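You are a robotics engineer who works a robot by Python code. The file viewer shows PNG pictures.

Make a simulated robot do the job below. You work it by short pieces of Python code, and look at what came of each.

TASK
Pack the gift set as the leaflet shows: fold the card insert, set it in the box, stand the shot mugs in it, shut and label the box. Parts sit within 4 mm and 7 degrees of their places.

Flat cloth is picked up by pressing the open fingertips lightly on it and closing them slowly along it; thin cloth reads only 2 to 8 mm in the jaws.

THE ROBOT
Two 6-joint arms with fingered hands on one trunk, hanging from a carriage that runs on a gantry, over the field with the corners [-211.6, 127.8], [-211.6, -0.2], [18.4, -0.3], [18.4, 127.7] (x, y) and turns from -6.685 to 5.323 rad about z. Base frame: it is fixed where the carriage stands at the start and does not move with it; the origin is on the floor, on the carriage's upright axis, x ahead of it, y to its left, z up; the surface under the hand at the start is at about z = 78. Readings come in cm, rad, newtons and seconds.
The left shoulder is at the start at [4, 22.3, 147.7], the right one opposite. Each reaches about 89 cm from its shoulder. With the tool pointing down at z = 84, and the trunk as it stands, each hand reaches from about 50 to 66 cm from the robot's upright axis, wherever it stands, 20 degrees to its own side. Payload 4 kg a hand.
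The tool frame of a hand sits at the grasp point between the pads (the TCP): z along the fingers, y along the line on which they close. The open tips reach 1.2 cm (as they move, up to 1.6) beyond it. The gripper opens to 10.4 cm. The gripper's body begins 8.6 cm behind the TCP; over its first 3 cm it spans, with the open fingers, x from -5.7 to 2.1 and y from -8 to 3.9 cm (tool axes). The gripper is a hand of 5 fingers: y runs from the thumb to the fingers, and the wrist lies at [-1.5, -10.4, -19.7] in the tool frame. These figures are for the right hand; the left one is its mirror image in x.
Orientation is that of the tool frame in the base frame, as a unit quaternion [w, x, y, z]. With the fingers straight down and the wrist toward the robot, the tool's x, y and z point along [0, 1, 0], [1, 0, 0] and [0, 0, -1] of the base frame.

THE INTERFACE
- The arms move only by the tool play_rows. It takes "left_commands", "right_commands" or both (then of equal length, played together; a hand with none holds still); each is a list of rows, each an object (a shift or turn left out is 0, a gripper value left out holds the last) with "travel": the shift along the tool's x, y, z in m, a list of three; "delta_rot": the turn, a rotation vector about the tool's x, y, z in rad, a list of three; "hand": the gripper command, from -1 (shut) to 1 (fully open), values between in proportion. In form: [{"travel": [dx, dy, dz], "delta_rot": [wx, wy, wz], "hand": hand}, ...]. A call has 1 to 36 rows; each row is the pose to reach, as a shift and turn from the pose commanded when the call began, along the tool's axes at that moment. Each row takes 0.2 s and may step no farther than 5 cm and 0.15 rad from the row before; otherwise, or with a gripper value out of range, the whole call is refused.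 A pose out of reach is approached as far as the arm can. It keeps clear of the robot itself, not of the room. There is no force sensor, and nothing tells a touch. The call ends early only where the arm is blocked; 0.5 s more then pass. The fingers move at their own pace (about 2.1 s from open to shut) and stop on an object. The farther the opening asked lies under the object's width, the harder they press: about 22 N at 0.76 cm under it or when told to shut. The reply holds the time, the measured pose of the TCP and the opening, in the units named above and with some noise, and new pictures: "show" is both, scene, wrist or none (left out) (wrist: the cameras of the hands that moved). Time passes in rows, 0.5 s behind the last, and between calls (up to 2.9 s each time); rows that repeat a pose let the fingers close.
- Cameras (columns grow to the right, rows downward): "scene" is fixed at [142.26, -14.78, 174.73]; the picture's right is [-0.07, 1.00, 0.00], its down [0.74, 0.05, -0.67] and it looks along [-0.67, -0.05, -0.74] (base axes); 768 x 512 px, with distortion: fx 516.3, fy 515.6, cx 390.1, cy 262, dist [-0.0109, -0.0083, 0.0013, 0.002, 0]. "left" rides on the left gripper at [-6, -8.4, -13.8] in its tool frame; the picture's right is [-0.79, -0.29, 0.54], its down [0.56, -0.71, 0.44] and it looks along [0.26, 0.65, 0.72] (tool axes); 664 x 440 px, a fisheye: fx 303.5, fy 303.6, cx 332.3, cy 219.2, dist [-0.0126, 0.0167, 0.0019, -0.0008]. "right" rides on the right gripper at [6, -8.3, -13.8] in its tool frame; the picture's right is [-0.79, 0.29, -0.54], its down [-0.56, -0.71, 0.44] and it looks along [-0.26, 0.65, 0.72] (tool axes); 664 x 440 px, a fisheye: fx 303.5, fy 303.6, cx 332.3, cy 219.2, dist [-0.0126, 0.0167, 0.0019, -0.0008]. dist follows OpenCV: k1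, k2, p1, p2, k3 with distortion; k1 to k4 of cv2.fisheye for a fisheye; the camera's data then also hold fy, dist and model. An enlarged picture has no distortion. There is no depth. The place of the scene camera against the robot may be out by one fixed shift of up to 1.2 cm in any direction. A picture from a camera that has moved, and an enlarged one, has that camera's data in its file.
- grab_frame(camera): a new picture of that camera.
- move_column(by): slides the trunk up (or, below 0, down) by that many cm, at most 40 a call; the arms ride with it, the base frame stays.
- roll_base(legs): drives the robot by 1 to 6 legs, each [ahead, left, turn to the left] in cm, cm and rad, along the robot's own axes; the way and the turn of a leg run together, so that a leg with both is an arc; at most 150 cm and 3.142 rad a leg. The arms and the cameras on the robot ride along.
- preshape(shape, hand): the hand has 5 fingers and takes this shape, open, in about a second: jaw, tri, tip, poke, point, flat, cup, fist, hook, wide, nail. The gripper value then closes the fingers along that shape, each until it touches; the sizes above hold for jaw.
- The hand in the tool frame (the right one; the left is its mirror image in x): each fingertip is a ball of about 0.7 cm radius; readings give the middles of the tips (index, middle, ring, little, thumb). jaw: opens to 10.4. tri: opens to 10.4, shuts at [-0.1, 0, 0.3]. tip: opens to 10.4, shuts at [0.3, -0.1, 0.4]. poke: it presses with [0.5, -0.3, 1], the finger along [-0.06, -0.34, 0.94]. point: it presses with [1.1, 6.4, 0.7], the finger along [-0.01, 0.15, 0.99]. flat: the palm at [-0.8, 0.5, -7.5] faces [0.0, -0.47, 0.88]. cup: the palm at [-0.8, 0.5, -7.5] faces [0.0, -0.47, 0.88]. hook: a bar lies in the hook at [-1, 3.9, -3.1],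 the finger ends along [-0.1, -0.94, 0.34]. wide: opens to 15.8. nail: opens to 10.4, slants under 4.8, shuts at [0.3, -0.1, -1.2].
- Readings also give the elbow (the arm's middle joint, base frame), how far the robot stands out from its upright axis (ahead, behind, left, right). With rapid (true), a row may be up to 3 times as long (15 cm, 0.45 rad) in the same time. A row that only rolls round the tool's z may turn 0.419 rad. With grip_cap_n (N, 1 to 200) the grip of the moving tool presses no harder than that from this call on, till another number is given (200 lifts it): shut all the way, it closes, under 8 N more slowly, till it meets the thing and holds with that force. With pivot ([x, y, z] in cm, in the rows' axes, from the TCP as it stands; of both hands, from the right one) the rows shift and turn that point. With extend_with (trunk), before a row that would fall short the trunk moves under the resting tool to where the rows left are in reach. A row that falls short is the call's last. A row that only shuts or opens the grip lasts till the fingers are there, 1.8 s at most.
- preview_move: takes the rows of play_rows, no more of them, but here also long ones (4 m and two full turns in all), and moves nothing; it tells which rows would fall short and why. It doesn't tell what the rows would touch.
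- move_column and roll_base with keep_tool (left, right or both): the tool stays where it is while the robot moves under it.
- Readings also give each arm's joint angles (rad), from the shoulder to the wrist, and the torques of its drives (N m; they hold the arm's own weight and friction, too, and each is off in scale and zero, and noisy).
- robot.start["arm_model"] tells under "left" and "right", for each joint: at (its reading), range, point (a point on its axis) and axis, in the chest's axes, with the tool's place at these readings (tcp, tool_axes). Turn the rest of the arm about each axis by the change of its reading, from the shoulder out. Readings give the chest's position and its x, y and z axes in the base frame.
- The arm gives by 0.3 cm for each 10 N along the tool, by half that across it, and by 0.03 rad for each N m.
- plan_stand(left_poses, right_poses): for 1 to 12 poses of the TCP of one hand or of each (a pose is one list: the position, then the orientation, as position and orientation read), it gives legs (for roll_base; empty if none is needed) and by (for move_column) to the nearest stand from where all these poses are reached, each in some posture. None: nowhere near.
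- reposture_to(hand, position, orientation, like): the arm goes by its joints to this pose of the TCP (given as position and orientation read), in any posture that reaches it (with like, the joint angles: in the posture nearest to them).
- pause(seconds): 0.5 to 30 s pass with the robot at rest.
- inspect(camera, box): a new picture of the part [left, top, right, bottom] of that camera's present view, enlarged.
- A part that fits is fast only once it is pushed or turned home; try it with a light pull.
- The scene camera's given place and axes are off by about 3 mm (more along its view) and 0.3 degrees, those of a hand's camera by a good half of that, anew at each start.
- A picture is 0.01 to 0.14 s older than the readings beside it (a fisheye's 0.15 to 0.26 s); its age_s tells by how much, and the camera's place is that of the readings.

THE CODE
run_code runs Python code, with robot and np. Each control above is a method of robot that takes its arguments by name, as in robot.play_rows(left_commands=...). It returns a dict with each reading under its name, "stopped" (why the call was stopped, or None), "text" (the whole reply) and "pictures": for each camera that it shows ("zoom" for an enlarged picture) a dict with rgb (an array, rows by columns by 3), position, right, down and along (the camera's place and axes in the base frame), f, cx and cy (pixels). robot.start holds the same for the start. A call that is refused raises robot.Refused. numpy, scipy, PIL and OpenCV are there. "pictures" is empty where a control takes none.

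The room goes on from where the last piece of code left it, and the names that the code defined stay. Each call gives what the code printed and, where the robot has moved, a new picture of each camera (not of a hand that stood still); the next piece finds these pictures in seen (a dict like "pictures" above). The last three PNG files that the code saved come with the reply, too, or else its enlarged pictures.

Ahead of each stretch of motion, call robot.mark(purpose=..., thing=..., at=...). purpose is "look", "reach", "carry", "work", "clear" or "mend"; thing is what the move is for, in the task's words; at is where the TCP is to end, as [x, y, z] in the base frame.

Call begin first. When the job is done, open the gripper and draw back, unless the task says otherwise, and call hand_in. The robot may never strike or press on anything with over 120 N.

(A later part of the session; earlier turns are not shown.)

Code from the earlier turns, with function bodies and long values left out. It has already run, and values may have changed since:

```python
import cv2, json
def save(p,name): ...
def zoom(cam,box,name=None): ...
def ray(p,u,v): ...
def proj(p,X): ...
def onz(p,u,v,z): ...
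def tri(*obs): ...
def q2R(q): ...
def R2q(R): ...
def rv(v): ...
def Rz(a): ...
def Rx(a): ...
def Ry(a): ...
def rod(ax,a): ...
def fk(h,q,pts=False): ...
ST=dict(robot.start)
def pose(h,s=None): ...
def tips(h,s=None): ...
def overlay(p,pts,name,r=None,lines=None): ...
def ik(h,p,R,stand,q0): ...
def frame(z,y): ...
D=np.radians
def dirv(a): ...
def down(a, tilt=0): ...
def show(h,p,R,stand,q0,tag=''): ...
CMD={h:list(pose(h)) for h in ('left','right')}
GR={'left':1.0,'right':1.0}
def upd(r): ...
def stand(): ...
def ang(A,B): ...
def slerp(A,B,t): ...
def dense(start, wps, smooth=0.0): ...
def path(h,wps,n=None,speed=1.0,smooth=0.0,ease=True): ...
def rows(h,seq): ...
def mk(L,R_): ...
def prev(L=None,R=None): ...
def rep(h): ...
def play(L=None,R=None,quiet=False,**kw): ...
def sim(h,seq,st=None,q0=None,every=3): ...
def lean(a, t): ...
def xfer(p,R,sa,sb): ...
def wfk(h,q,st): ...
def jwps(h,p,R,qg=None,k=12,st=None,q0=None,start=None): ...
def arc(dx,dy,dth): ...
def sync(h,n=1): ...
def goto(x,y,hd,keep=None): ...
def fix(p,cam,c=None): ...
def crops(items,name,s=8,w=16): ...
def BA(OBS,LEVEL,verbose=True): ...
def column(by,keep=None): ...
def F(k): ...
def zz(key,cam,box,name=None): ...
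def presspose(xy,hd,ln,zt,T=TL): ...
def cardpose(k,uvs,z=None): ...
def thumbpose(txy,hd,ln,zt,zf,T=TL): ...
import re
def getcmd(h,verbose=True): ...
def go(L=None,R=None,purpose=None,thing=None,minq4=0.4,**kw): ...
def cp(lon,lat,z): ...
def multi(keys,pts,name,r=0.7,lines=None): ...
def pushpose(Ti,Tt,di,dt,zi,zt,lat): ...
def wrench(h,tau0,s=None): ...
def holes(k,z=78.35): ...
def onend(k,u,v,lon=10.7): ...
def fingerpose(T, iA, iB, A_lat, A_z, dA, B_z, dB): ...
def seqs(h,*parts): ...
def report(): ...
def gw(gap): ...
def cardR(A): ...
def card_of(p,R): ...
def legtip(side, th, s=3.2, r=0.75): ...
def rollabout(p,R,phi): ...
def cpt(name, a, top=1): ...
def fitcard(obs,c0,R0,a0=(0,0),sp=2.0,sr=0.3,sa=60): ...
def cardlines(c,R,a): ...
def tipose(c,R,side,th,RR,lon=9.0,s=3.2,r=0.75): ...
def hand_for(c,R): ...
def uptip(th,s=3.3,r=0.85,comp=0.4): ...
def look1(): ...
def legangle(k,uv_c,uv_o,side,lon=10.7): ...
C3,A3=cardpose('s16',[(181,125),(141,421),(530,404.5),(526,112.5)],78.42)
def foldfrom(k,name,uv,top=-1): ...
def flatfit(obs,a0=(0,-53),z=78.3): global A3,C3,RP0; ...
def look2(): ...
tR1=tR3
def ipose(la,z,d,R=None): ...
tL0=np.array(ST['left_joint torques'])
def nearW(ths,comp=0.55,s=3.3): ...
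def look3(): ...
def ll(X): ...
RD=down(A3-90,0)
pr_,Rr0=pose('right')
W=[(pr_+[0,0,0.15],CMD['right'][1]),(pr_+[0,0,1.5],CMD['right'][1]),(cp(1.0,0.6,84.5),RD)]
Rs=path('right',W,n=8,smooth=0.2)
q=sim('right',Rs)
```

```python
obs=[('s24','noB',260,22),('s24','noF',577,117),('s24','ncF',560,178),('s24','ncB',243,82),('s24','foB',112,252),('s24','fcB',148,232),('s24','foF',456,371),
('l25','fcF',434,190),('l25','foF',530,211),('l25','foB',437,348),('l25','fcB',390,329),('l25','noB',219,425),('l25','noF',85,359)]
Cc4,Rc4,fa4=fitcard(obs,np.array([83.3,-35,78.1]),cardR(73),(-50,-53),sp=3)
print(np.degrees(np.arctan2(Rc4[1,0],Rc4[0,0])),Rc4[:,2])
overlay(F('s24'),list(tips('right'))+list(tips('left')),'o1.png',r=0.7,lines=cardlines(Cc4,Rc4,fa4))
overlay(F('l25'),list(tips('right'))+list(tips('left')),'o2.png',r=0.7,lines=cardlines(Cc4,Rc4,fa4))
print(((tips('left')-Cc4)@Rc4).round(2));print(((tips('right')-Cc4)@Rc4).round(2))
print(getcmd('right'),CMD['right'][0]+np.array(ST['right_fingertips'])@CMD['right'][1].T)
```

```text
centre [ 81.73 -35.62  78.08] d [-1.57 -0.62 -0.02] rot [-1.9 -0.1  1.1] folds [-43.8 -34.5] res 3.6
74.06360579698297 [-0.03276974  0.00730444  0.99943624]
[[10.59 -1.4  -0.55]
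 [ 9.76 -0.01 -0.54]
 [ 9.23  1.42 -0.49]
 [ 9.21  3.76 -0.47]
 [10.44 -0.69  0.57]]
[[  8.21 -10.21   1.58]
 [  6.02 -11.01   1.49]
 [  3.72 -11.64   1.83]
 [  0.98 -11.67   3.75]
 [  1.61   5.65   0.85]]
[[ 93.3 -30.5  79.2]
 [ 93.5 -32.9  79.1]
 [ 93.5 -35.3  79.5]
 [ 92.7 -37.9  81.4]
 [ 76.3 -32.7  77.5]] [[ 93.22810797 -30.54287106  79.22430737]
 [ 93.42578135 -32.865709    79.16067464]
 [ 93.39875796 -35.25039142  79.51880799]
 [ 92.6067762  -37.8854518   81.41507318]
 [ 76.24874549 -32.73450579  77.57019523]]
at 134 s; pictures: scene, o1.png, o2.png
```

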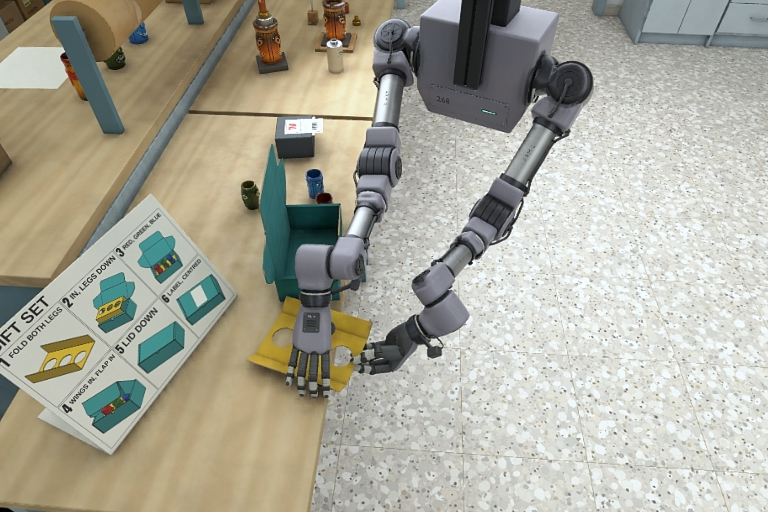

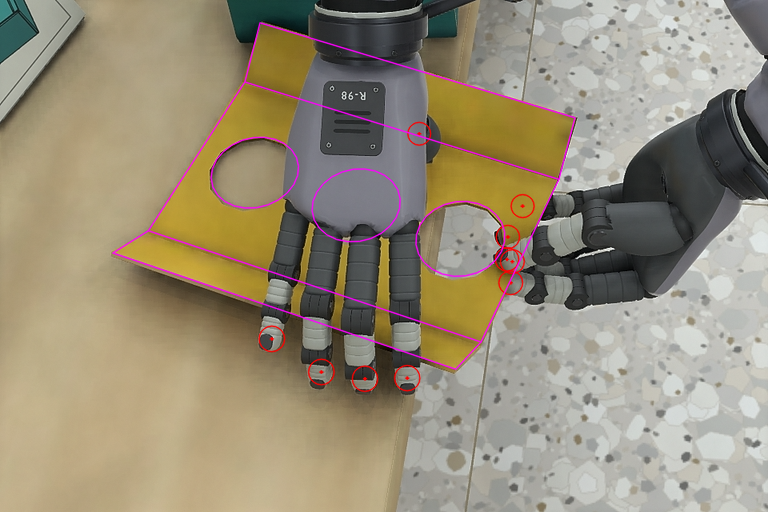

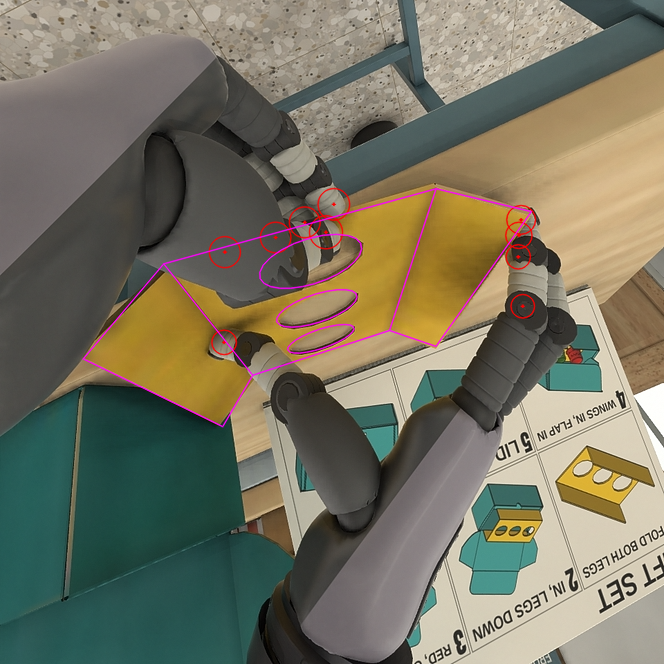

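```python
A4=75.0
W=[(np.array([85.4,-32.25,78.2]),CMD['right'][1]),(np.array([85.3,-32.3,81.8]),down(2,2)),(np.array([83.3,-34.0,83.0]),down(A4-90,0))]
Rs=path('right',W,n=9,smooth=0.25)
q=sim('right',Rs)
r=go(None,Rs,purpose='mend',thing='card insert')
if r is not None:
    rep('left');print(ST['left_fingertips'],wrench('left',tL0))
    zz('s27','scene',[240,290,400,430],'s27.png')
    zz('l26','left',[160,200,520,440],'l26.png')
```

```text
2 [ 85.3 -32.3  80.8] e0.0 [ 1.   -0.32  0.73 -0.03 -1.06 -0.23] elb [ 44. -24.  98.] wr [ 74. -34. 100.]
   5 [ 84.2 -33.2  82.4] e0.0 [ 0.97 -0.34  0.81 -0.17 -1.15 -0.04] elb [ 44. -23.  98.] wr [ 73. -33. 102.]
   8 [ 83.3 -34.   83. ] e0.0 [ 0.95 -0.36  0.86 -0.27 -1.19  0.1 ] elb [ 44. -22.  97.] wr [ 73. -33. 103.]
right rows 9 worst 0.02 jump 0.08
right pos [ 83.32 -33.88  82.9 ] err [ 0.02  0.12 -0.1 ] rot err [-0.    -0.003  0.001] gap 15.64 
   q [0.96, -0.356, 0.0, 0.831, -0.271, -1.171, 0.103] tau [22.43, -4.45, 0.09, 7.78, -0.96, 0.72, 0.06] elb [43.61, -22.09, 97.82]
left pos [ 85.52 -25.26  78.23] err [-0.18  0.19 -0.02] rot err [ 0.004 -0.017 -0.005] gap 0.16 
   q [0.623, -0.194, 0.0, 1.178, 0.511, -1.155, 2.26] tau [18.87, -3.47, -0.42, 7.21, 0.01, 0.55, -0.08] elb [48.3, 4.2, 88.32]
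[[-0.6, 0.81, 0.37], [1.04, 0.67, 0.29], [2.59, 0.55, -0.01], [4.39, 0.61, -1.15], [-0.1, -0.46, 0.14]] [ 0.83  1.7   2.04  0.14  0.08 -0.08]
at 136 s; pictures: scene, right, left, s27.png, l26.png
```

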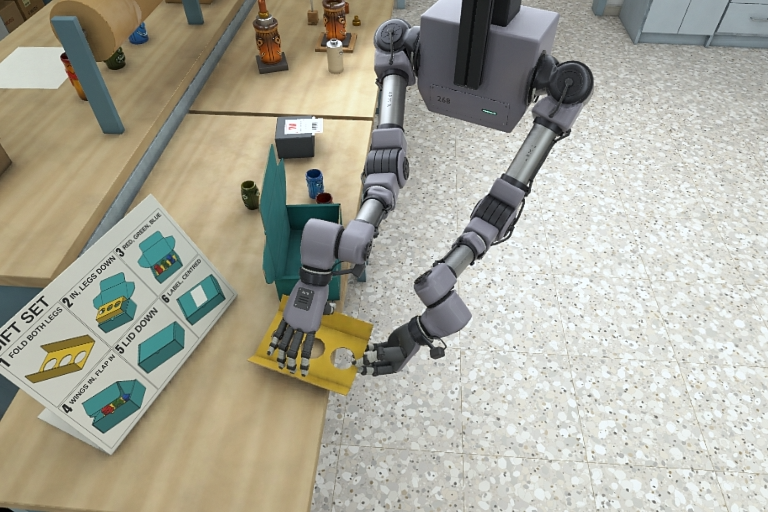

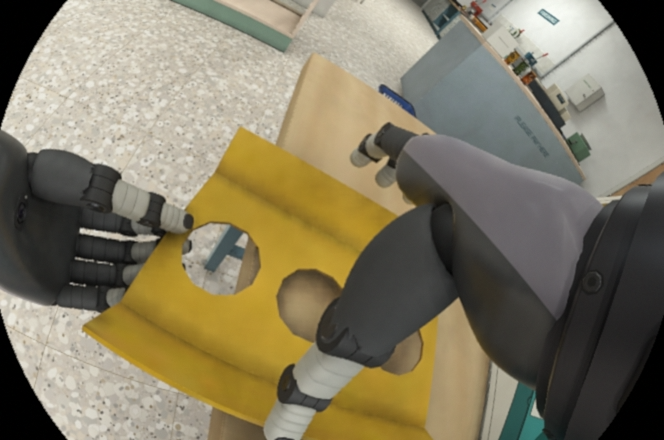

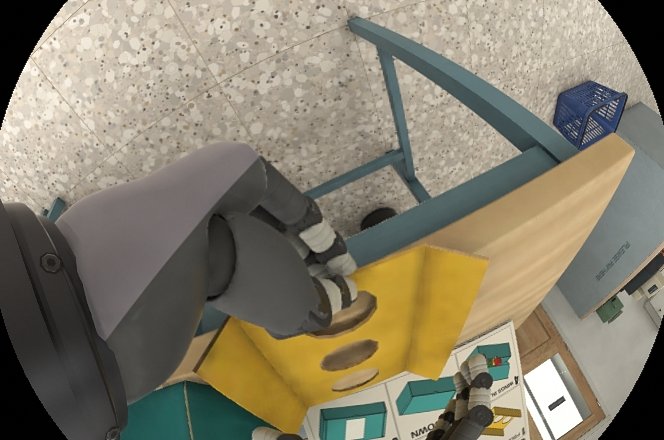

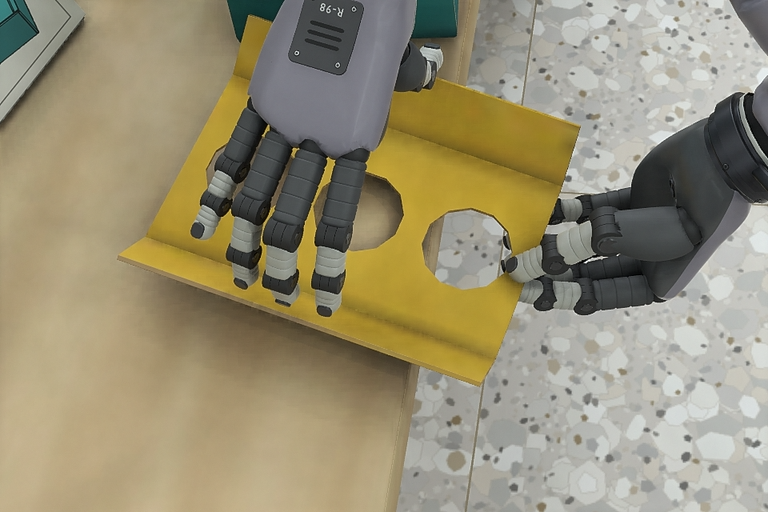

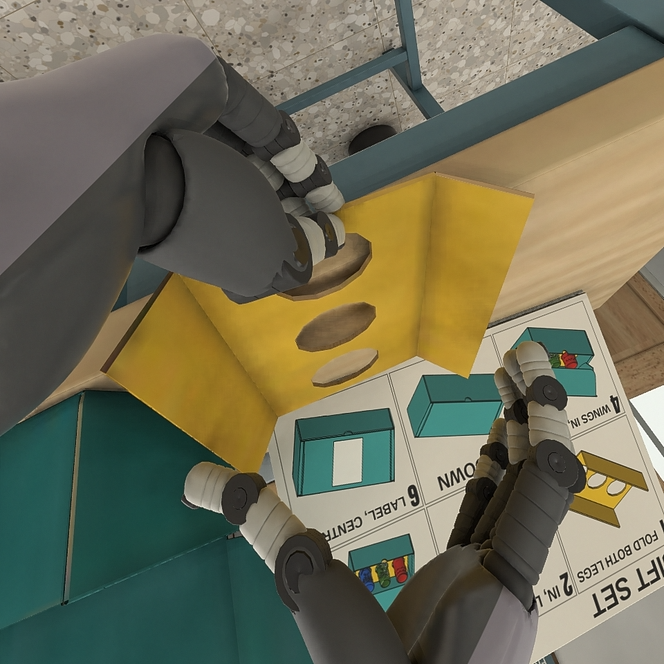

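```python
zz('r26','right',[60,100,460,440],'r26.png')
obs=[('s27','noB',249,15),('s27','noF',580,127),('s27','ncF',564,188),('s27','ncB',233,75),('s27','foB',118,257),('s27','fcB',147,237),('s27','foF',481,383),
('l26','fcF',435,178),('l26','foF',533,198),('l26','foB',469,376),('l26','fcB',417,355),('l26','ncB',278,415),('l26','noF',105,373)]
Cc4,Rc4,fa4=fitcard(obs,np.array([82.3,-35,79.1]),cardR(75),(-50,-50),sp=3)
print(np.degrees(np.arctan2(Rc4[1,0],Rc4[0,0])),Rc4[:,2])
overlay(F('s27'),list(tips('right'))+list(tips('left')),'o1.png',r=0.7,lines=cardlines(Cc4,Rc4,fa4))
overlay(F('l26'),list(tips('right'))+list(tips('left')),'o2.png',r=0.7,lines=cardlines(Cc4,Rc4,fa4))
print(((tips('left')-Cc4)@Rc4).round(2));print(((tips('right')-Cc4)@Rc4).round(2))
```

```text
centre [ 82.95 -35.09  79.41] d [ 0.65 -0.09  0.31] rot [1.  7.7 2.3] folds [-53.4 -42.4] res 3.2
77.32974749116448 [0.04860834 0.12612915 0.99082222]
[[10.29 -1.08 -0.58]
 [ 9.57  0.4  -0.6 ]
 [ 9.08  1.91 -0.6 ]
 [ 9.23  4.03 -0.71]
 [10.08 -0.49  0.65]]
[[ 1.57 -8.55  5.7 ]
 [-0.74 -8.56  5.24]
 [-3.16 -8.42  5.28]
 [-5.94 -7.45  6.88]
 [ 0.88  8.54  4.91]]
at 136 s; pictures: r26.png, o1.png, o2.png
```

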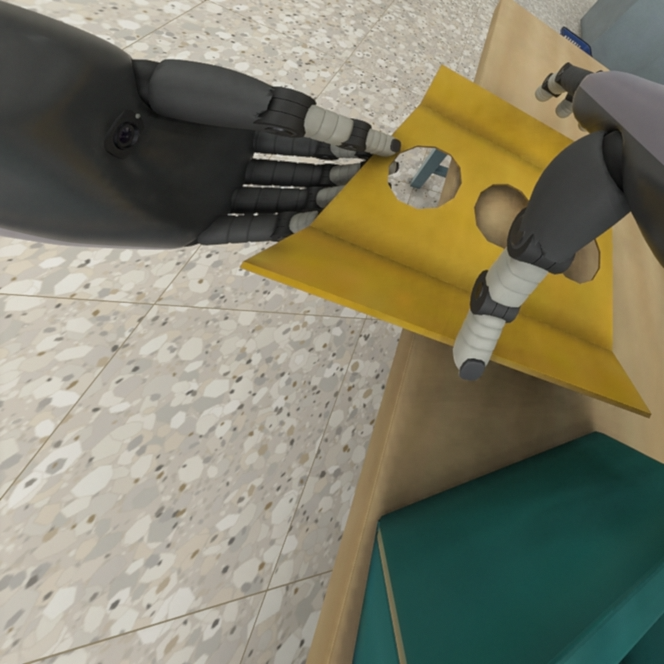

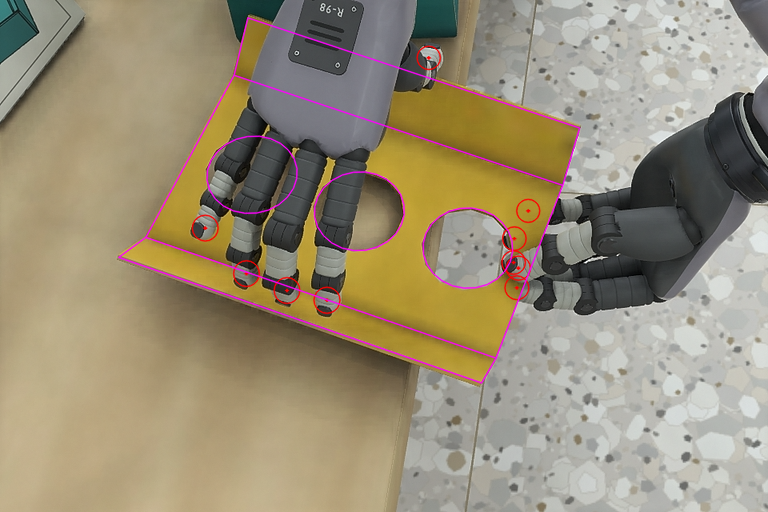

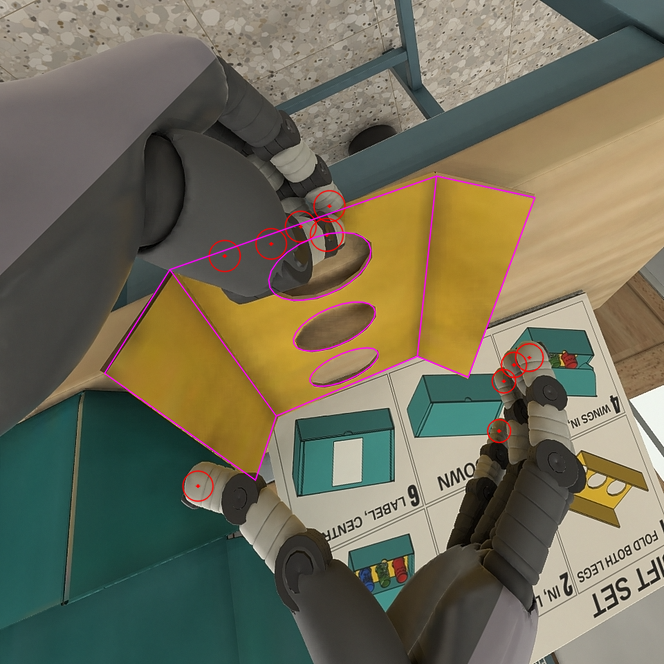

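```python
def ptips(h,g):
    r=robot.preview_move(**{h+'_commands':[dict(travel=[0,0,0],delta_rot=[0,0,0],hand=g)]})
    m=re.search(h+r' fingertips at the last pose[^:]*: (\[\[.*?\]\])',r['text']); T=np.array(json.loads(m.group(1)))
    return (T-CMD[h][0])@CMD[h][1],r['text']
print(ptips('right',0.5)[1])
for gap in [15.8,14.5,13.5,12.5,11.5,10.4,8,6,4]:
    T=ptips('right',gw(gap))[0];print(gap,T[[0,1,2,4]].round(1).tolist())
```

```text
every row is in reach
right fingertips at the last pose, as now bent (base frame): [[91.9, -34.8, 84.6], [91.4, -37.2, 84.5], [90.8, -39.5, 84.9], [89.3, -41.8, 86.9], [75.1, -31.8, 84.4]]
15.8 [[1.5, 8.5, -1.6], [-1.0, 8.7, -1.5], [-3.4, 8.7, -1.9], [0.0, -8.5, -1.4]]
14.5 [[1.5, 8.5, -1.6], [-1.0, 8.7, -1.5], [-3.4, 8.7, -1.9], [0.0, -8.5, -1.4]]
13.5 [[1.5, 8.5, -1.6], [-1.0, 8.7, -1.5], [-3.4, 8.7, -1.9], [0.0, -8.5, -1.4]]
12.5 [[1.5, 8.5, -1.6], [-1.0, 8.7, -1.5], [-3.4, 8.7, -1.9], [0.0, -8.5, -1.4]]
11.5 [[1.5, 8.5, -1.6], [-1.0, 8.7, -1.5], [-3.4, 8.7, -1.9], [0.0, -8.5, -1.4]]
10.4 [[1.5, 8.5, -1.6], [-1.0, 8.7, -1.5], [-3.4, 8.7, -1.9], [0.0, -8.5, -1.4]]
8 [[1.5, 8.5, -1.6], [-1.0, 8.7, -1.5], [-3.4, 8.7, -1.9], [0.0, -8.5, -1.4]]
6 [[1.5, 8.5, -1.6], [-1.0, 8.7, -1.5], [-3.4, 8.7, -1.9], [0.0, -8.5, -1.4]]
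4 [[1.5, 8.5, -1.6], [-1.0, 8.7, -1.5], [-3.4, 8.7, -1.9], [0.0, -8.5, -1.4]]
at 136 s; pictures: scene
```

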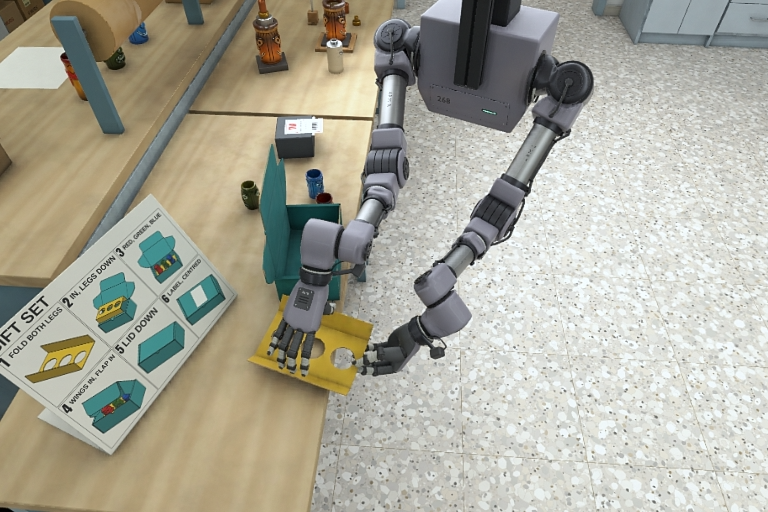

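```python
pl_,Rl_=CMD['left']
HC=(Rl_.T@(Cc4-pl_),Rl_.T@Rc4)
C3=np.array([83.8,-36.6,78.3]);A3=81.0
pL,RL=hand_for(np.r_[C3[:2],78.08],cardR(A3))
TWR=np.array([[1.36,8.55,-1.68],[-0.97,8.62,-1.61],[-3.35,8.5,-1.98],[-5.94,7.74,-3.95],[0.06,-8.6,-1.52]])
def widepose(lon,latF,zF,zT,T=TWR):
    f=(T[0]+T[1])/2;t=T[4];v=f-t
    a=np.arcsin((zF-zT)/np.hypot(v[1],v[2]))-np.arctan2(-v[2],v[1])
    R=down(A3-90,np.degrees(a))
    p=cp(lon,latF,zF)-R@np.array([0,f[1],f[2]])
    return p,R
pR,RR=widepose(2.2,10.1,82.8,84.6)
print([ll(pR+RR@t) for t in TWR])
L=path('left',[(pL,RL)],n=8);Rs=path('right',[(pR,RR)],n=8)
sim('left',L,every=4);q=sim('right',Rs,every=4)
for a in [(2.2,10.1,80.9,82.9),(2.2,7.6,81.8,83.5),(2.2,7.6,81.6,81.3)]:
    show('right',*widepose(*a),stand(),q)
show('right',cp(2.2,0,79.5),down(A3-90),stand(),q)
print(prev(None,[(*widepose(2.2,10.1,80.9,82.9),1),(cp(2.2,0,79.2),down(A3-90),1)]))
```

```text
[array([ 3.56, 10.07, 82.84]), array([ 1.23, 10.13, 82.76]), array([-1.15, 10.05, 83.14]), array([-3.74,  9.52, 85.19]), array([ 2.26, -6.99, 84.6 ])]
   3 [ 85.8 -26.1  78.3] e0.0 [ 0.64 -0.24  1.15  0.39 -1.15  2.31] elb [48.  3. 89.] wr [78. -9. 90.]
   7 [ 85.9 -26.7  78.3] e0.0 [ 0.66 -0.28  1.13  0.27 -1.13  2.35] elb [48.  1. 89.] wr [ 77. -10.  91.]
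left rows 8 worst 0.02 jump 0.04
   3 [ 84.4 -34.3  82.6] e0.0 [ 1.08 -0.33  0.62 -0.2  -1.13  0.08] elb [ 45. -24. 101.] wr [ 75. -34. 103.]
   7 [ 85.5 -34.6  82.1] e0.6 [ 1.35 -0.3   0.08 -0.1  -0.91  0.07] elb [ 47. -26. 110.] wr [ 77. -35. 103.]
right rows 8 worst 0.57 jump 0.25
 right err 1.51 q [ 1.31 -0.3   0.13 -0.11 -0.92  0.07] elb [ 47. -26. 108.] wr [ 76. -35. 101.]
 right err 109.14 q [ 2.95 -0.38  0.05  2.84  0.85  2.98] elb [ 21. -12. 146.] wr [ 35.   1. 171.]
 right err 113.99 q [ 2.95 -0.38  0.05  2.84  0.68  2.98] elb [ 21. -12. 146.] wr [ 35.   1. 171.]
 right err 114.45 q [ 2.95 -0.38  0.05  2.84  0.69  2.98] elb [ 21. -12. 146.] wr [ 35.   1. 171.]
right hand would fall short: row 1 (row 1: the arm is stretched; short by 0.8 cm and 0.035 rad; another posture of the arm reaches the last pose; with extend_with the robot looks for a place from which the rows are in reach)
right fingertips at the last pose, as now bent (base frame): [[92.8, -34.3, 80.8], [92.5, -36.7, 80.7], [92.2, -39.1, 81.1], [91.0, -41.5, 83.1], [75.8, -33.1, 80.6]]
{'stopped': None, 'text': 'right hand would fall short: row 1 (row 1: the arm is stretched; short by 0.8 cm and 0.035 rad; another posture of the arm reaches the last pose; with extend_with the robot looks for a place from which the rows are in reach)\nright fingertips at the last pose, as now bent (base frame): [[92.8, -34.3, 80.8], [92.5, -36.7, 80.7], [92.2, -39.1, 81.1], [91.0, -41.5, 83.1], [75.8, -33.1, 80.6]]', 'right hand would fall short': 'row 1 (row 1: the arm is stretched; short by 0.8 cm and 0.035 rad; another posture of the arm reaches the last pose; with extend_with the robot looks for a place from which the rows are in reach)', 'right fingertips at the last pose, as now bent (base frame)': [[92.8, -34.3,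 80.8], [92.5, -36.7, 80.7], [92.2, -39.1, 81.1], [91.0, -41.5, 83.1], [75.8, -33.1, 80.6]], 'pictures': {}}
at 136 s; pictures: scene
```

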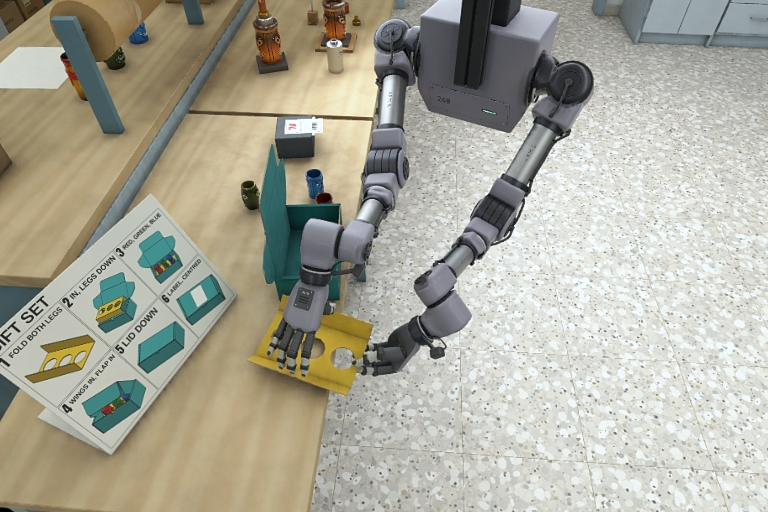

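```python
C3=np.array([82.9,-35.7,78.3]);A3=79.0
pL,RL=hand_for(np.r_[C3[:2],78.08],cardR(A3))
PITCH=3.0
def widepose(lon,latF,zF,zT,T=TWR):
    f=(T[0]+T[1])/2;t=T[4];a=0
    for it in range(6):
        R=rv(dirv(A3-90)*D(PITCH))@down(A3-90,a)
        a+=np.degrees(((zF-zT)-(R@(f-t))[2])/np.linalg.norm(f-t))
    p=cp(lon,latF,zF)-R@f
    return p,R
pR,RR=widepose(2.0,10.1,82.2,82.2)
print([ll(pR+RR@t) for t in TWR],RR[:,2])
L=path('left',[(pL,RL)],n=8);Rs=path('right',[(pR,RR)],n=8)
sim('left',L,every=4);q=sim('right',Rs,every=4)
WW=[widepose(*a) for a in [(2.0,10.1,81.0,81.0),(2.0,8.7,81.7,82.7),(2.0,7.5,81.9,82.9),(2.0,7.5,81.6,81.3)]]+[(cp(2.0,0,79.3),rv(dirv(A3-90)*D(PITCH))@down(A3-90))]
for w in WW: show('right',*w,stand(),q)
print(robot.preview_move(**mk([(pL,RL,-1)]*6,[(pR,RR,1)]+[(*w,1) for w in WW]))['text'])
```

```text
[array([ 3.16, 10.07, 82.3 ]), array([ 0.84, 10.13, 82.1 ]), array([-1.56, 10.02, 82.35]), array([-4.25,  9.27, 84.19]), array([ 1.86, -7.09, 82.2 ])] [ 0.00244181  0.0528393  -0.99860004]
   3 [ 85.5 -25.7  78.3] e0.0 [ 0.63 -0.23  1.17  0.41 -1.17  2.29] elb [48.  3. 89.] wr [78. -8. 90.]
   7 [ 85.4 -25.9  78.3] e0.0 [ 0.64 -0.26  1.18  0.3  -1.18  2.31] elb [48.  2. 89.] wr [77. -9. 91.]
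left rows 8 worst 0.01 jump 0.03
   3 [ 84.  -34.1  81.8] e0.0 [ 0.98 -0.33  0.76 -0.2  -1.13  0.08] elb [ 44. -23.  98.] wr [ 73. -34. 102.]
   7 [ 84.7 -34.1  80.6] e0.0 [ 1.03 -0.31  0.66 -0.14 -1.06  0.05] elb [ 44. -24.  99.] wr [ 74. -35. 100.]
right rows 8 worst 0.02 jump 0.03
 right err 0.00 q [ 1.02 -0.31  0.62 -0.14 -1.03  0.05] elb [ 44. -24.  99.] wr [ 74. -35.  99.]
 right err 0.00 q [ 1.01 -0.31  0.71 -0.13 -1.16  0.04] elb [ 44. -24.  99.] wr [ 74. -35. 101.]
 right err 0.01 q [ 0.95 -0.32  0.83 -0.15 -1.22  0.02] elb [ 43. -23.  97.] wr [ 73. -34. 101.]
 right err 0.00 q [ 0.88 -0.33  0.91 -0.16 -1.15  0.  ] elb [ 42. -22.  95.] wr [ 71. -34.  99.]
 right err 0.00 q [ 0.93 -0.32  0.79 -0.15 -1.1   0.02] elb [ 43. -23.  97.] wr [ 73. -34.  99.]
every row is in reach
left fingertips at the last pose, as now bent (base frame): [[86.3, -26.0, 77.6], [84.8, -26.4, 77.5], [83.2, -26.6, 77.5], [81.1, -26.0, 77.5], [85.7, -26.0, 78.8]]
right fingertips at the last pose, as now bent (base frame): [[91.9, -34.0, 81.0], [91.6, -36.4, 80.8], [91.1, -38.8, 81.1], [89.8, -41.3, 82.9], [75.0, -32.2, 80.7]]
at 136 s; pictures: scene
```

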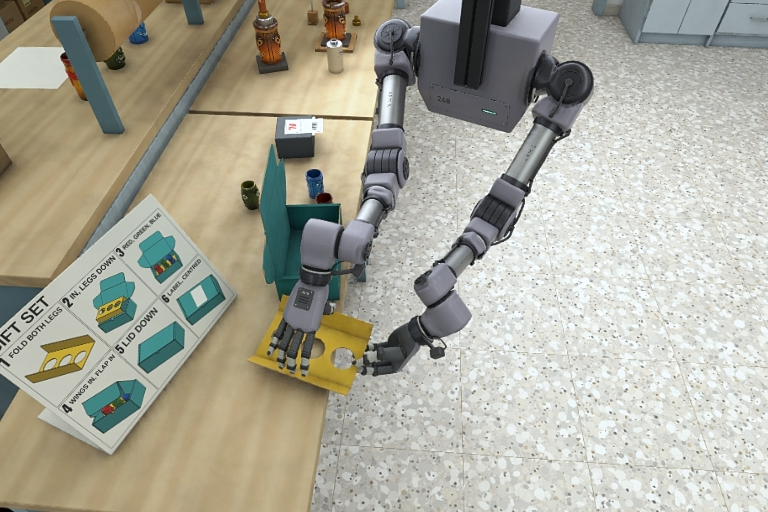

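```python
L=path('left',[(pL,RL)],n=6);L+= [L[-1]]*2
Rs=path('right',[widepose(2.0,10.1,83.0,83.0),widepose(2.0,10.1,81.1,81.5)],n=8,smooth=0.2)
r=go(L,Rs,purpose='reach',thing='card insert far leg')
def looks(k):
    zz('s'+k,'scene',[240,290,400,430],'s'+k+'.png'); zz('l'+k,'left',[160,200,520,440],'l'+k+'.png'); zz('r'+k,'right',[60,100,460,440],'r'+k+'.png')
def rep2():
    print('R',[ll(t).tolist() for t in tips('right')],ST['right_fingertips']);print('L',[ll(t).tolist() for t in tips('left')])
    print(wrench('left',tL0),wrench('right',tR4))
if r is not None:
    tR4=np.array(ST['right_joint torques']); rep2(); looks('28')
    overlay(F('s28'),list(tips('right'))+list(tips('left')),'s28.png',r=0.7,lines=cardlines(np.r_[C3[:2],78.08],cardR(A3),fa4))
    overlay(F('l28'),list(tips('right'))+list(tips('left')),'l28.png',r=0.7,lines=cardlines(np.r_[C3[:2],78.08],cardR(A3),fa4))
```

```text
left pos [ 85.65 -25.87  78.4 ] err [0.27 0.06 0.12] rot err [ 0.003 -0.014 -0.004] gap 0.21 
   q [0.641, -0.257, 0.0, 1.171, 0.302, -1.173, 2.3] tau [18.94, -3.84, -0.36, 6.98, -0.19, 0.73, -0.07] elb [47.83, 2.21, 88.47]
right pos [ 84.82 -33.97  79.73] err [0.12 0.17 0.02] rot err [0.    0.001 0.003] gap 15.53 
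   q [1.059, -0.309, 0.0, 0.571, -0.127, -1.033, 0.052] tau [23.17, -3.27, 0.09, 7.59, -0.77, 0.61, 0.12] elb [44.85, -24.44, 100.43]
R [[3.39, 10.12, 81.28], [1.05, 10.22, 81.01], [-1.37, 10.19, 81.25], [-4.04, 9.43, 83.11], [2.01, -6.82, 81.41]] [[1.38, 8.52, -1.75], [-0.97, 8.62, -1.61], [-3.37, 8.57, -1.97], [-5.94, 7.74, -3.95], [0.06, -8.42, -1.41]]
L [[10.25, 1.55, 77.62], [9.52, 0.08, 77.61], [8.96, -1.46, 77.56], [9.13, -3.6, 77.66], [10.04, 0.96, 78.85]]
[ 2.49  0.    1.04  0.19  0.05 -0.04] [0. 0. 0. 0. 0. 0.]
at 139 s; pictures: scene, right, left, r28.png, s28.png, l28.png
```

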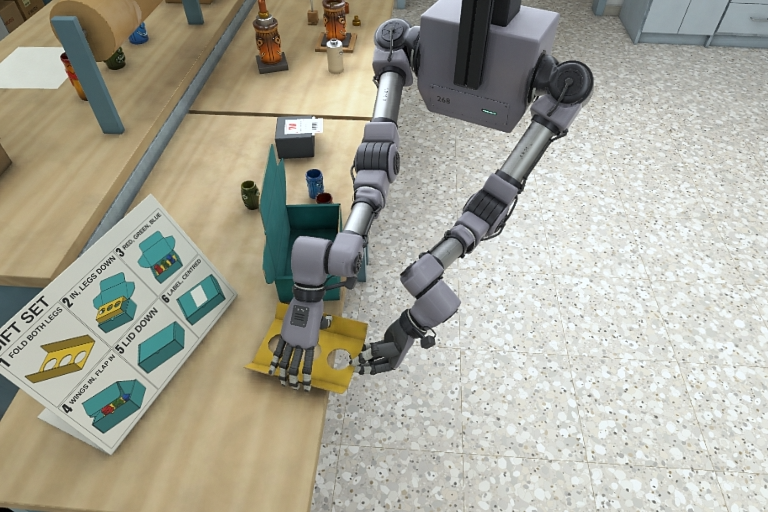

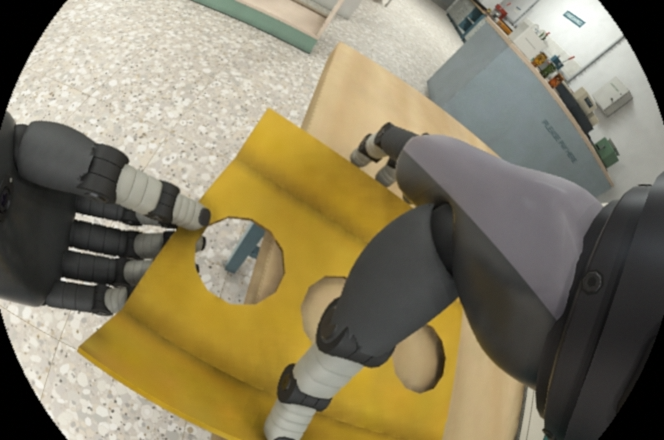

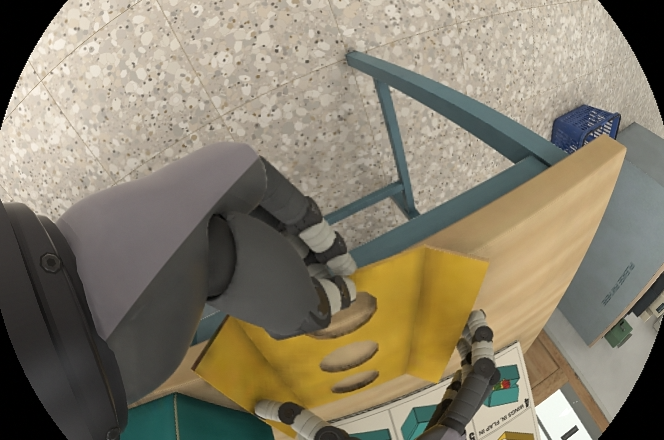

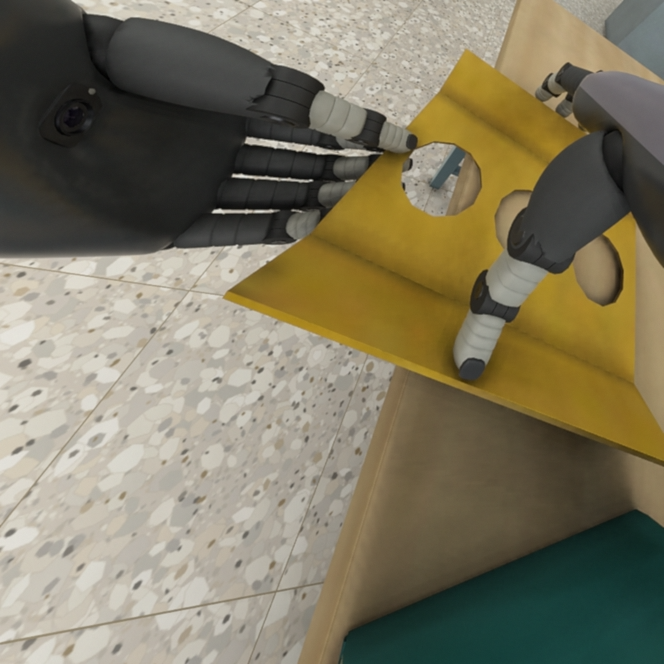

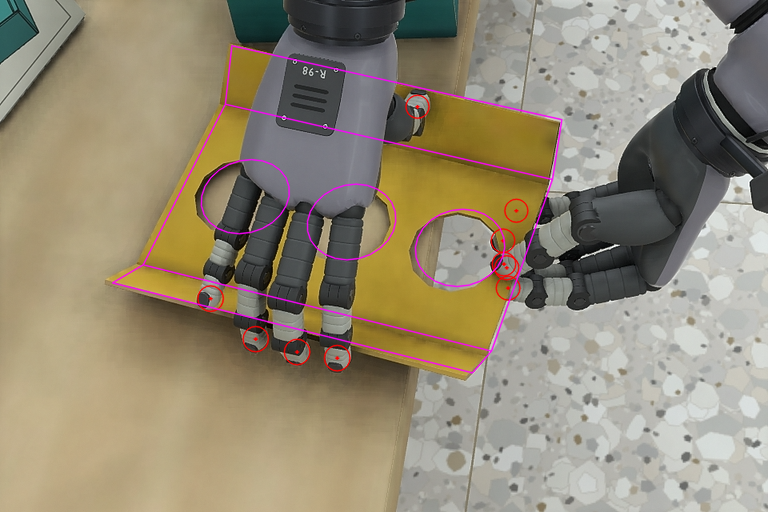

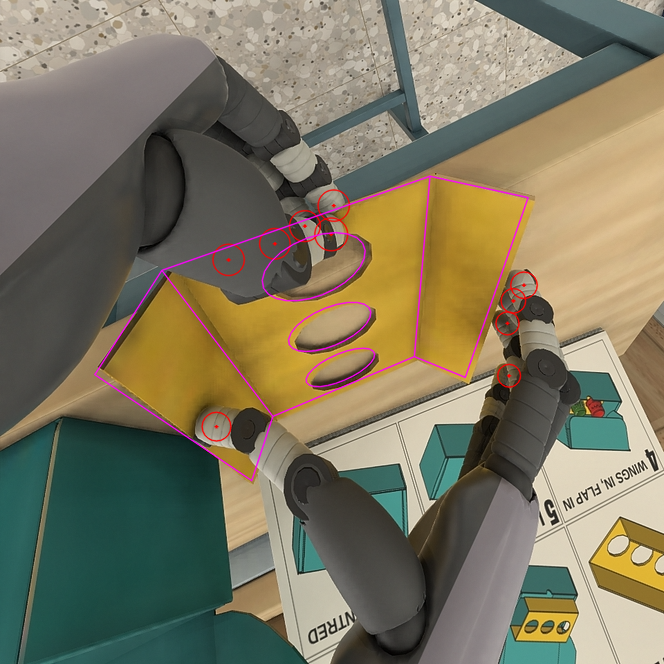

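```python
Rs=path('right',[widepose(2.0,9.7,81.1,82.5),widepose(2.0,8.7,81.6,82.9),widepose(2.0,7.2,81.85,82.9)],n=10,smooth=0.1)
r=go(None,Rs,purpose='work',thing='card insert far leg')
if r is not None:
    rep2(); looks('29')
```

```text
right pos [ 81.97 -33.72  80.93] err [ 0.17 -0.13  0.14] rot err [ 0.003 -0.004 -0.003] gap 15.73 
   q [0.948, -0.323, 0.0, 0.836, -0.145, -1.225, 0.019] tau [19.36, -5.27, 0.12, 6.2, -0.29, -0.33, -0.04] elb [43.2, -22.97, 97.08]
R [[2.98, 7.42, 82.2], [0.72, 7.41, 81.92], [-1.7, 7.38, 82.15], [-4.38, 6.67, 84.03], [1.71, -9.72, 82.93]] [[1.31, 8.61, -1.76], [-0.97, 8.62, -1.61], [-3.37, 8.57, -1.97], [-5.94, 7.74, -3.95], [0.03, -8.54, -1.45]]
L [[10.38, 1.43, 77.51], [9.65, -0.05, 77.49], [9.1, -1.59, 77.44], [9.33, -3.7, 77.37], [10.16, 0.84, 78.74]]
[ 3.66 -1.57  2.98  0.23  0.15  0.04] [-3.38  3.44 -2.67 -0.14 -0.08  0.11]
at 142 s; pictures: scene, right, s29.png, l29.png, r29.png
```

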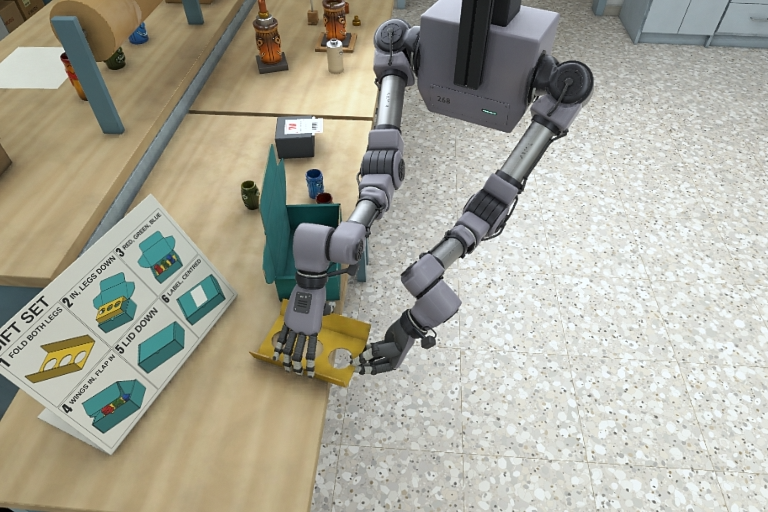

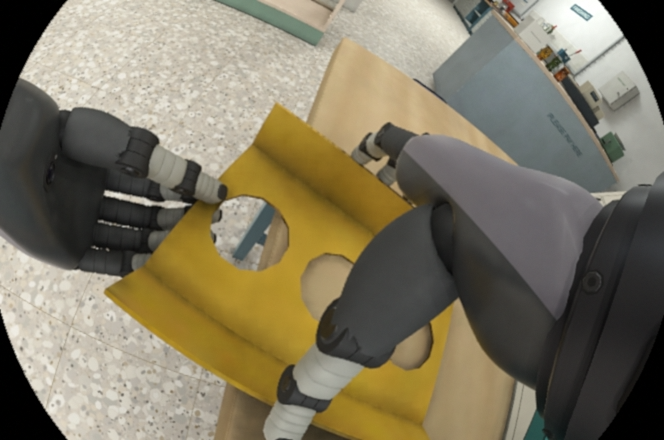

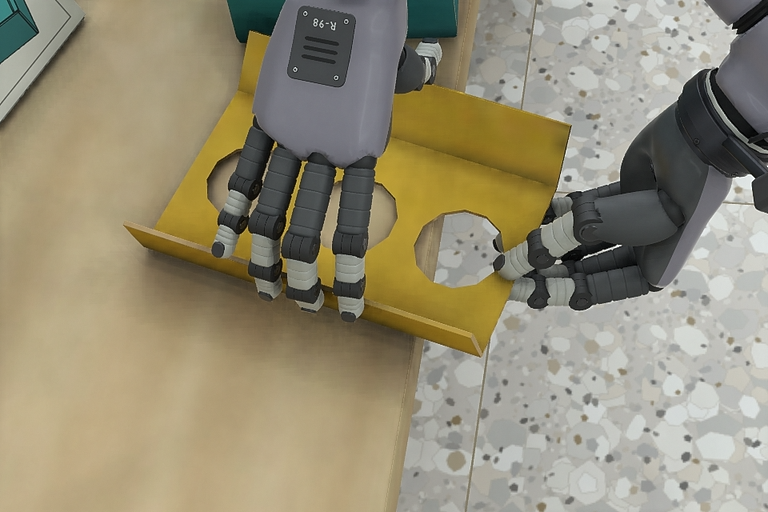

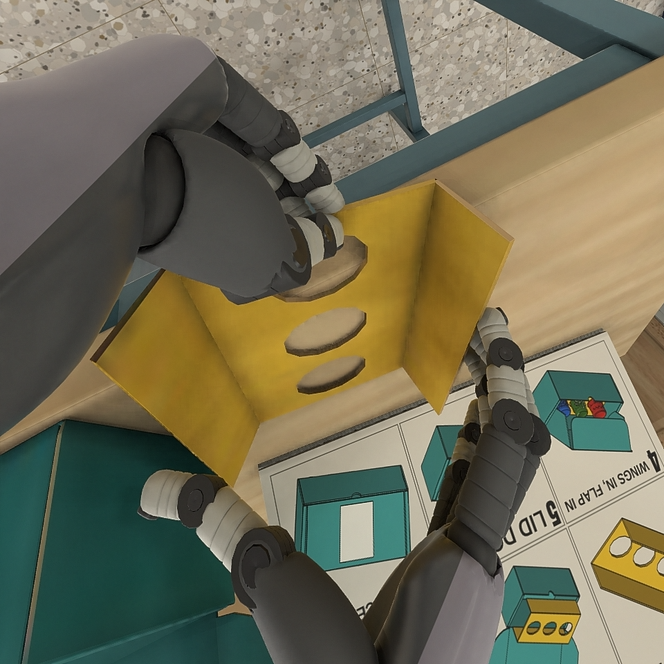

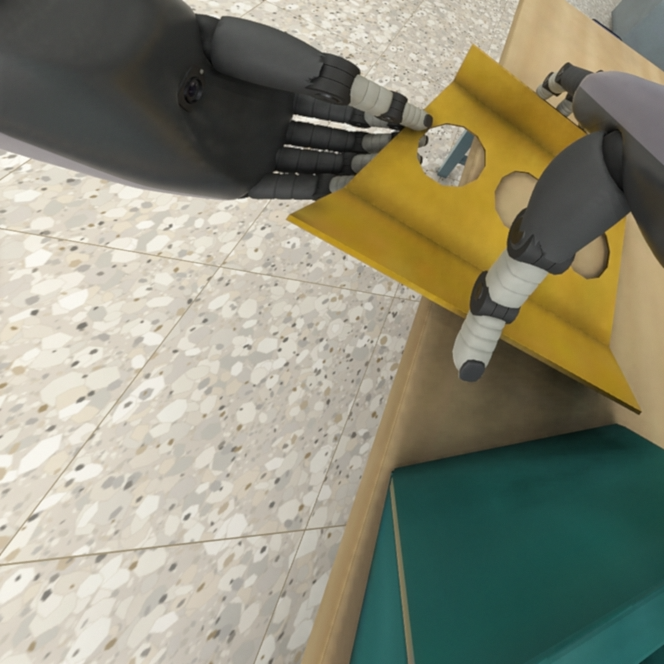

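```python
obs=[('s29','noB',250,32),('s29','noF',571,126),('s29','ncF',557,187),('s29','ncB',238,90),('s29','foB',125,224),('s29','foF',472,333),
('l29','fcF',435,186),('l29','foF',511,241),('l29','foB',440,414),('l29','fcB',403,367),('l29','ncB',260,424),('l29','noF',96,362),
('r29','noF',289,215),('r29','noB',639,405),('r29','ncB',611,345),('r29','foF',471,45)]
Cc4,Rc4,fa4=fitcard(obs,np.r_[C3[:2],78.1],cardR(77),(-53,-75),sp=3)
print(np.degrees(np.arctan2(Rc4[1,0],Rc4[0,0])),Rc4[:,2])
print(((tips('right')-Cc4)@Rc4).round(2), cpt('noF',fa4,-0),cpt('foF',fa4,0))
overlay(F('s29'),list(tips('right')),'o1.png',r=0.7,lines=cardlines(Cc4,Rc4,fa4))
overlay(F('l29'),list(tips('right')),'o2.png',r=0.7,lines=cardlines(Cc4,Rc4,fa4))
```

```text
centre [ 82.59 -35.57  78.24] d [-0.31  0.13  0.14] rot [-0.5  0.7 -1.8] folds [-51.7 -74.8] res 5.9
75.23455102983537 [-0.00565986  0.01343525  0.99989372]
[[ 3.37 -7.57  3.93]
 [ 1.11 -7.71  3.62]
 [-1.3  -7.84  3.82]
 [-4.04 -7.33  5.68]
 [ 0.97  9.43  4.79]] [10.7         8.43070346  3.11541947] [10.7        -7.01202861  3.83080623]
at 142 s; pictures: o1.png, o2.png
```

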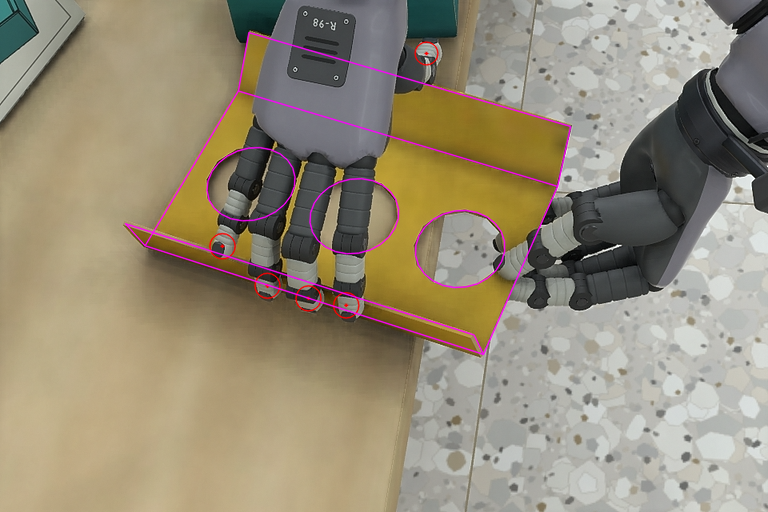

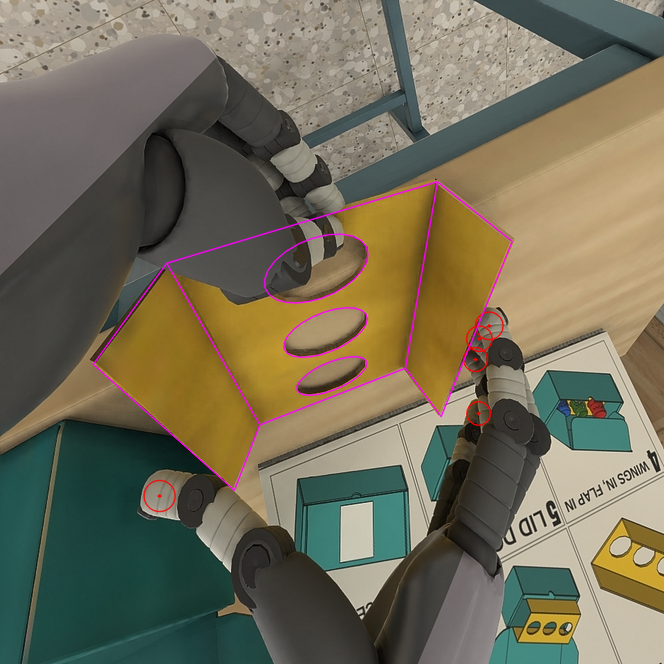

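```python
GT=np.array([[3.6,2.5,0.4,-2.55,0.28],[7,4.2,0.5,-4.25,0.42],[10.4,5.85,0.35,-6,0.15],[12.65,6.75,-0.1,-7.2,-0.4],[14.2,7.65,-0.8,-7.9,-0.9],[15.7,8.58,-1.65,-8.55,-1.48]])
def TG(gap):
    v=[np.interp(gap,GT[:,0],GT[:,i]) for i in range(1,5)]
    T=np.zeros((5,3));T[0]=[1.2,v[0],v[1]];T[1]=[-1,v[0],v[1]];T[4]=[0,v[2],v[3]];return T
def wp2(lon,gap,latF,zF,zT,dg=0): return (*widepose(lon,latF,zF,zT,TG(gap)),min(1,gw(gap+dg)))
W1=[(*widepose(2.0,7.15,81.8,81.4),1.0)]
S1_=path('right',W1,n=4)
A3o,C3o=A3,C3.copy()
A3=77.5;C3=np.array([82.8,-35.7,78.3])
W2=[wp2(1.9,14.2,7.3,81.65,81.45,-0.1),wp2(1.9,12.65,6.9,81.55,81.55,-0.2)]
Rs=seqs('right',(W1,dict(n=4)),(W2,dict(n=10,ease=False)));Rs+=[Rs[-1]]
for p,R,g in Rs: T=TG(min(15.7,(g+1)*7.9)); print(ll(p+R@(T[0]+T[1])/2),ll(p+R@T[4]),round((g+1)*7.9,2))
r=go(None,Rs,purpose='work',thing='card insert legs')
if r is not None:
    rep2(); looks('30')
```

```text
[ 2.11  7.23 81.84] [ 1.53 -9.88 82.48] 15.8
[ 2.11  7.22 81.83] [ 1.55 -9.9  82.11] 15.8
[ 2.11  7.21 81.81] [ 1.57 -9.91 81.73] 15.8
[ 2.11  7.19 81.8 ] [ 1.59 -9.93 81.36] 15.8
[ 2.07  7.25 81.8 ] [ 1.63 -9.62 81.4 ] 15.46
[ 2.02  7.25 81.75] [ 1.68 -9.27 81.4 ] 15.12
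[ 1.98  7.24 81.7 ] [ 1.73 -8.91 81.4 ] 14.78
[ 1.94  7.24 81.65] [ 1.77 -8.56 81.41] 14.44
[ 1.9   7.24 81.6 ] [ 1.81 -8.2  81.42] 14.1
[ 1.9   7.15 81.57] [ 1.81 -7.96 81.43] 13.77
[ 1.9   7.06 81.55] [ 1.81 -7.71 81.45] 13.44
[ 1.9   6.97 81.52] [ 1.81 -7.46 81.46] 13.11
[ 1.9   6.88 81.49] [ 1.8  -7.21 81.47] 12.78
[ 1.9   6.82 81.51] [ 1.8  -6.95 81.5 ] 12.45
[ 1.9   6.82 81.51] [ 1.8  -6.95 81.5 ] 12.45
right pos [ 83.35 -33.92  81.27] err [ 0.01  0.04 -0.03] rot err [0.004 0.001 0.005] gap 14.4 
   q [0.929, -0.328, 0.0, 0.853, -0.166, -1.138, 0.04] tau [21.43, -4.52, 0.11, 7.91, -0.51, 0.95, 0.18] elb [43.03, -22.68, 96.6]
R [[3.18, 7.74, 82.44], [0.87, 7.93, 82.44], [-1.59, 8.33, 82.87], [-4.05, 6.92, 83.87], [1.64, -7.79, 82.19]] [[1.35, 7.61, -0.95], [-0.96, 7.8, -1.07], [-3.39, 8.2, -1.63], [-5.78, 6.8, -2.8], [-0.13, -7.92, -1.08]]
L [[10.39, 1.41, 77.59], [9.62, -0.05, 77.58], [8.94, -1.47, 77.41], [9.18, -3.68, 77.45], [10.16, 0.82, 78.82]]
[-0.62 -0.35  2.35  0.24  0.09  0.01] [ 1.78  1.18 -1.58 -0.06 -0.17 -0.04]
at 146 s; pictures: scene, right, s30.png, l30.png, r30.png
```

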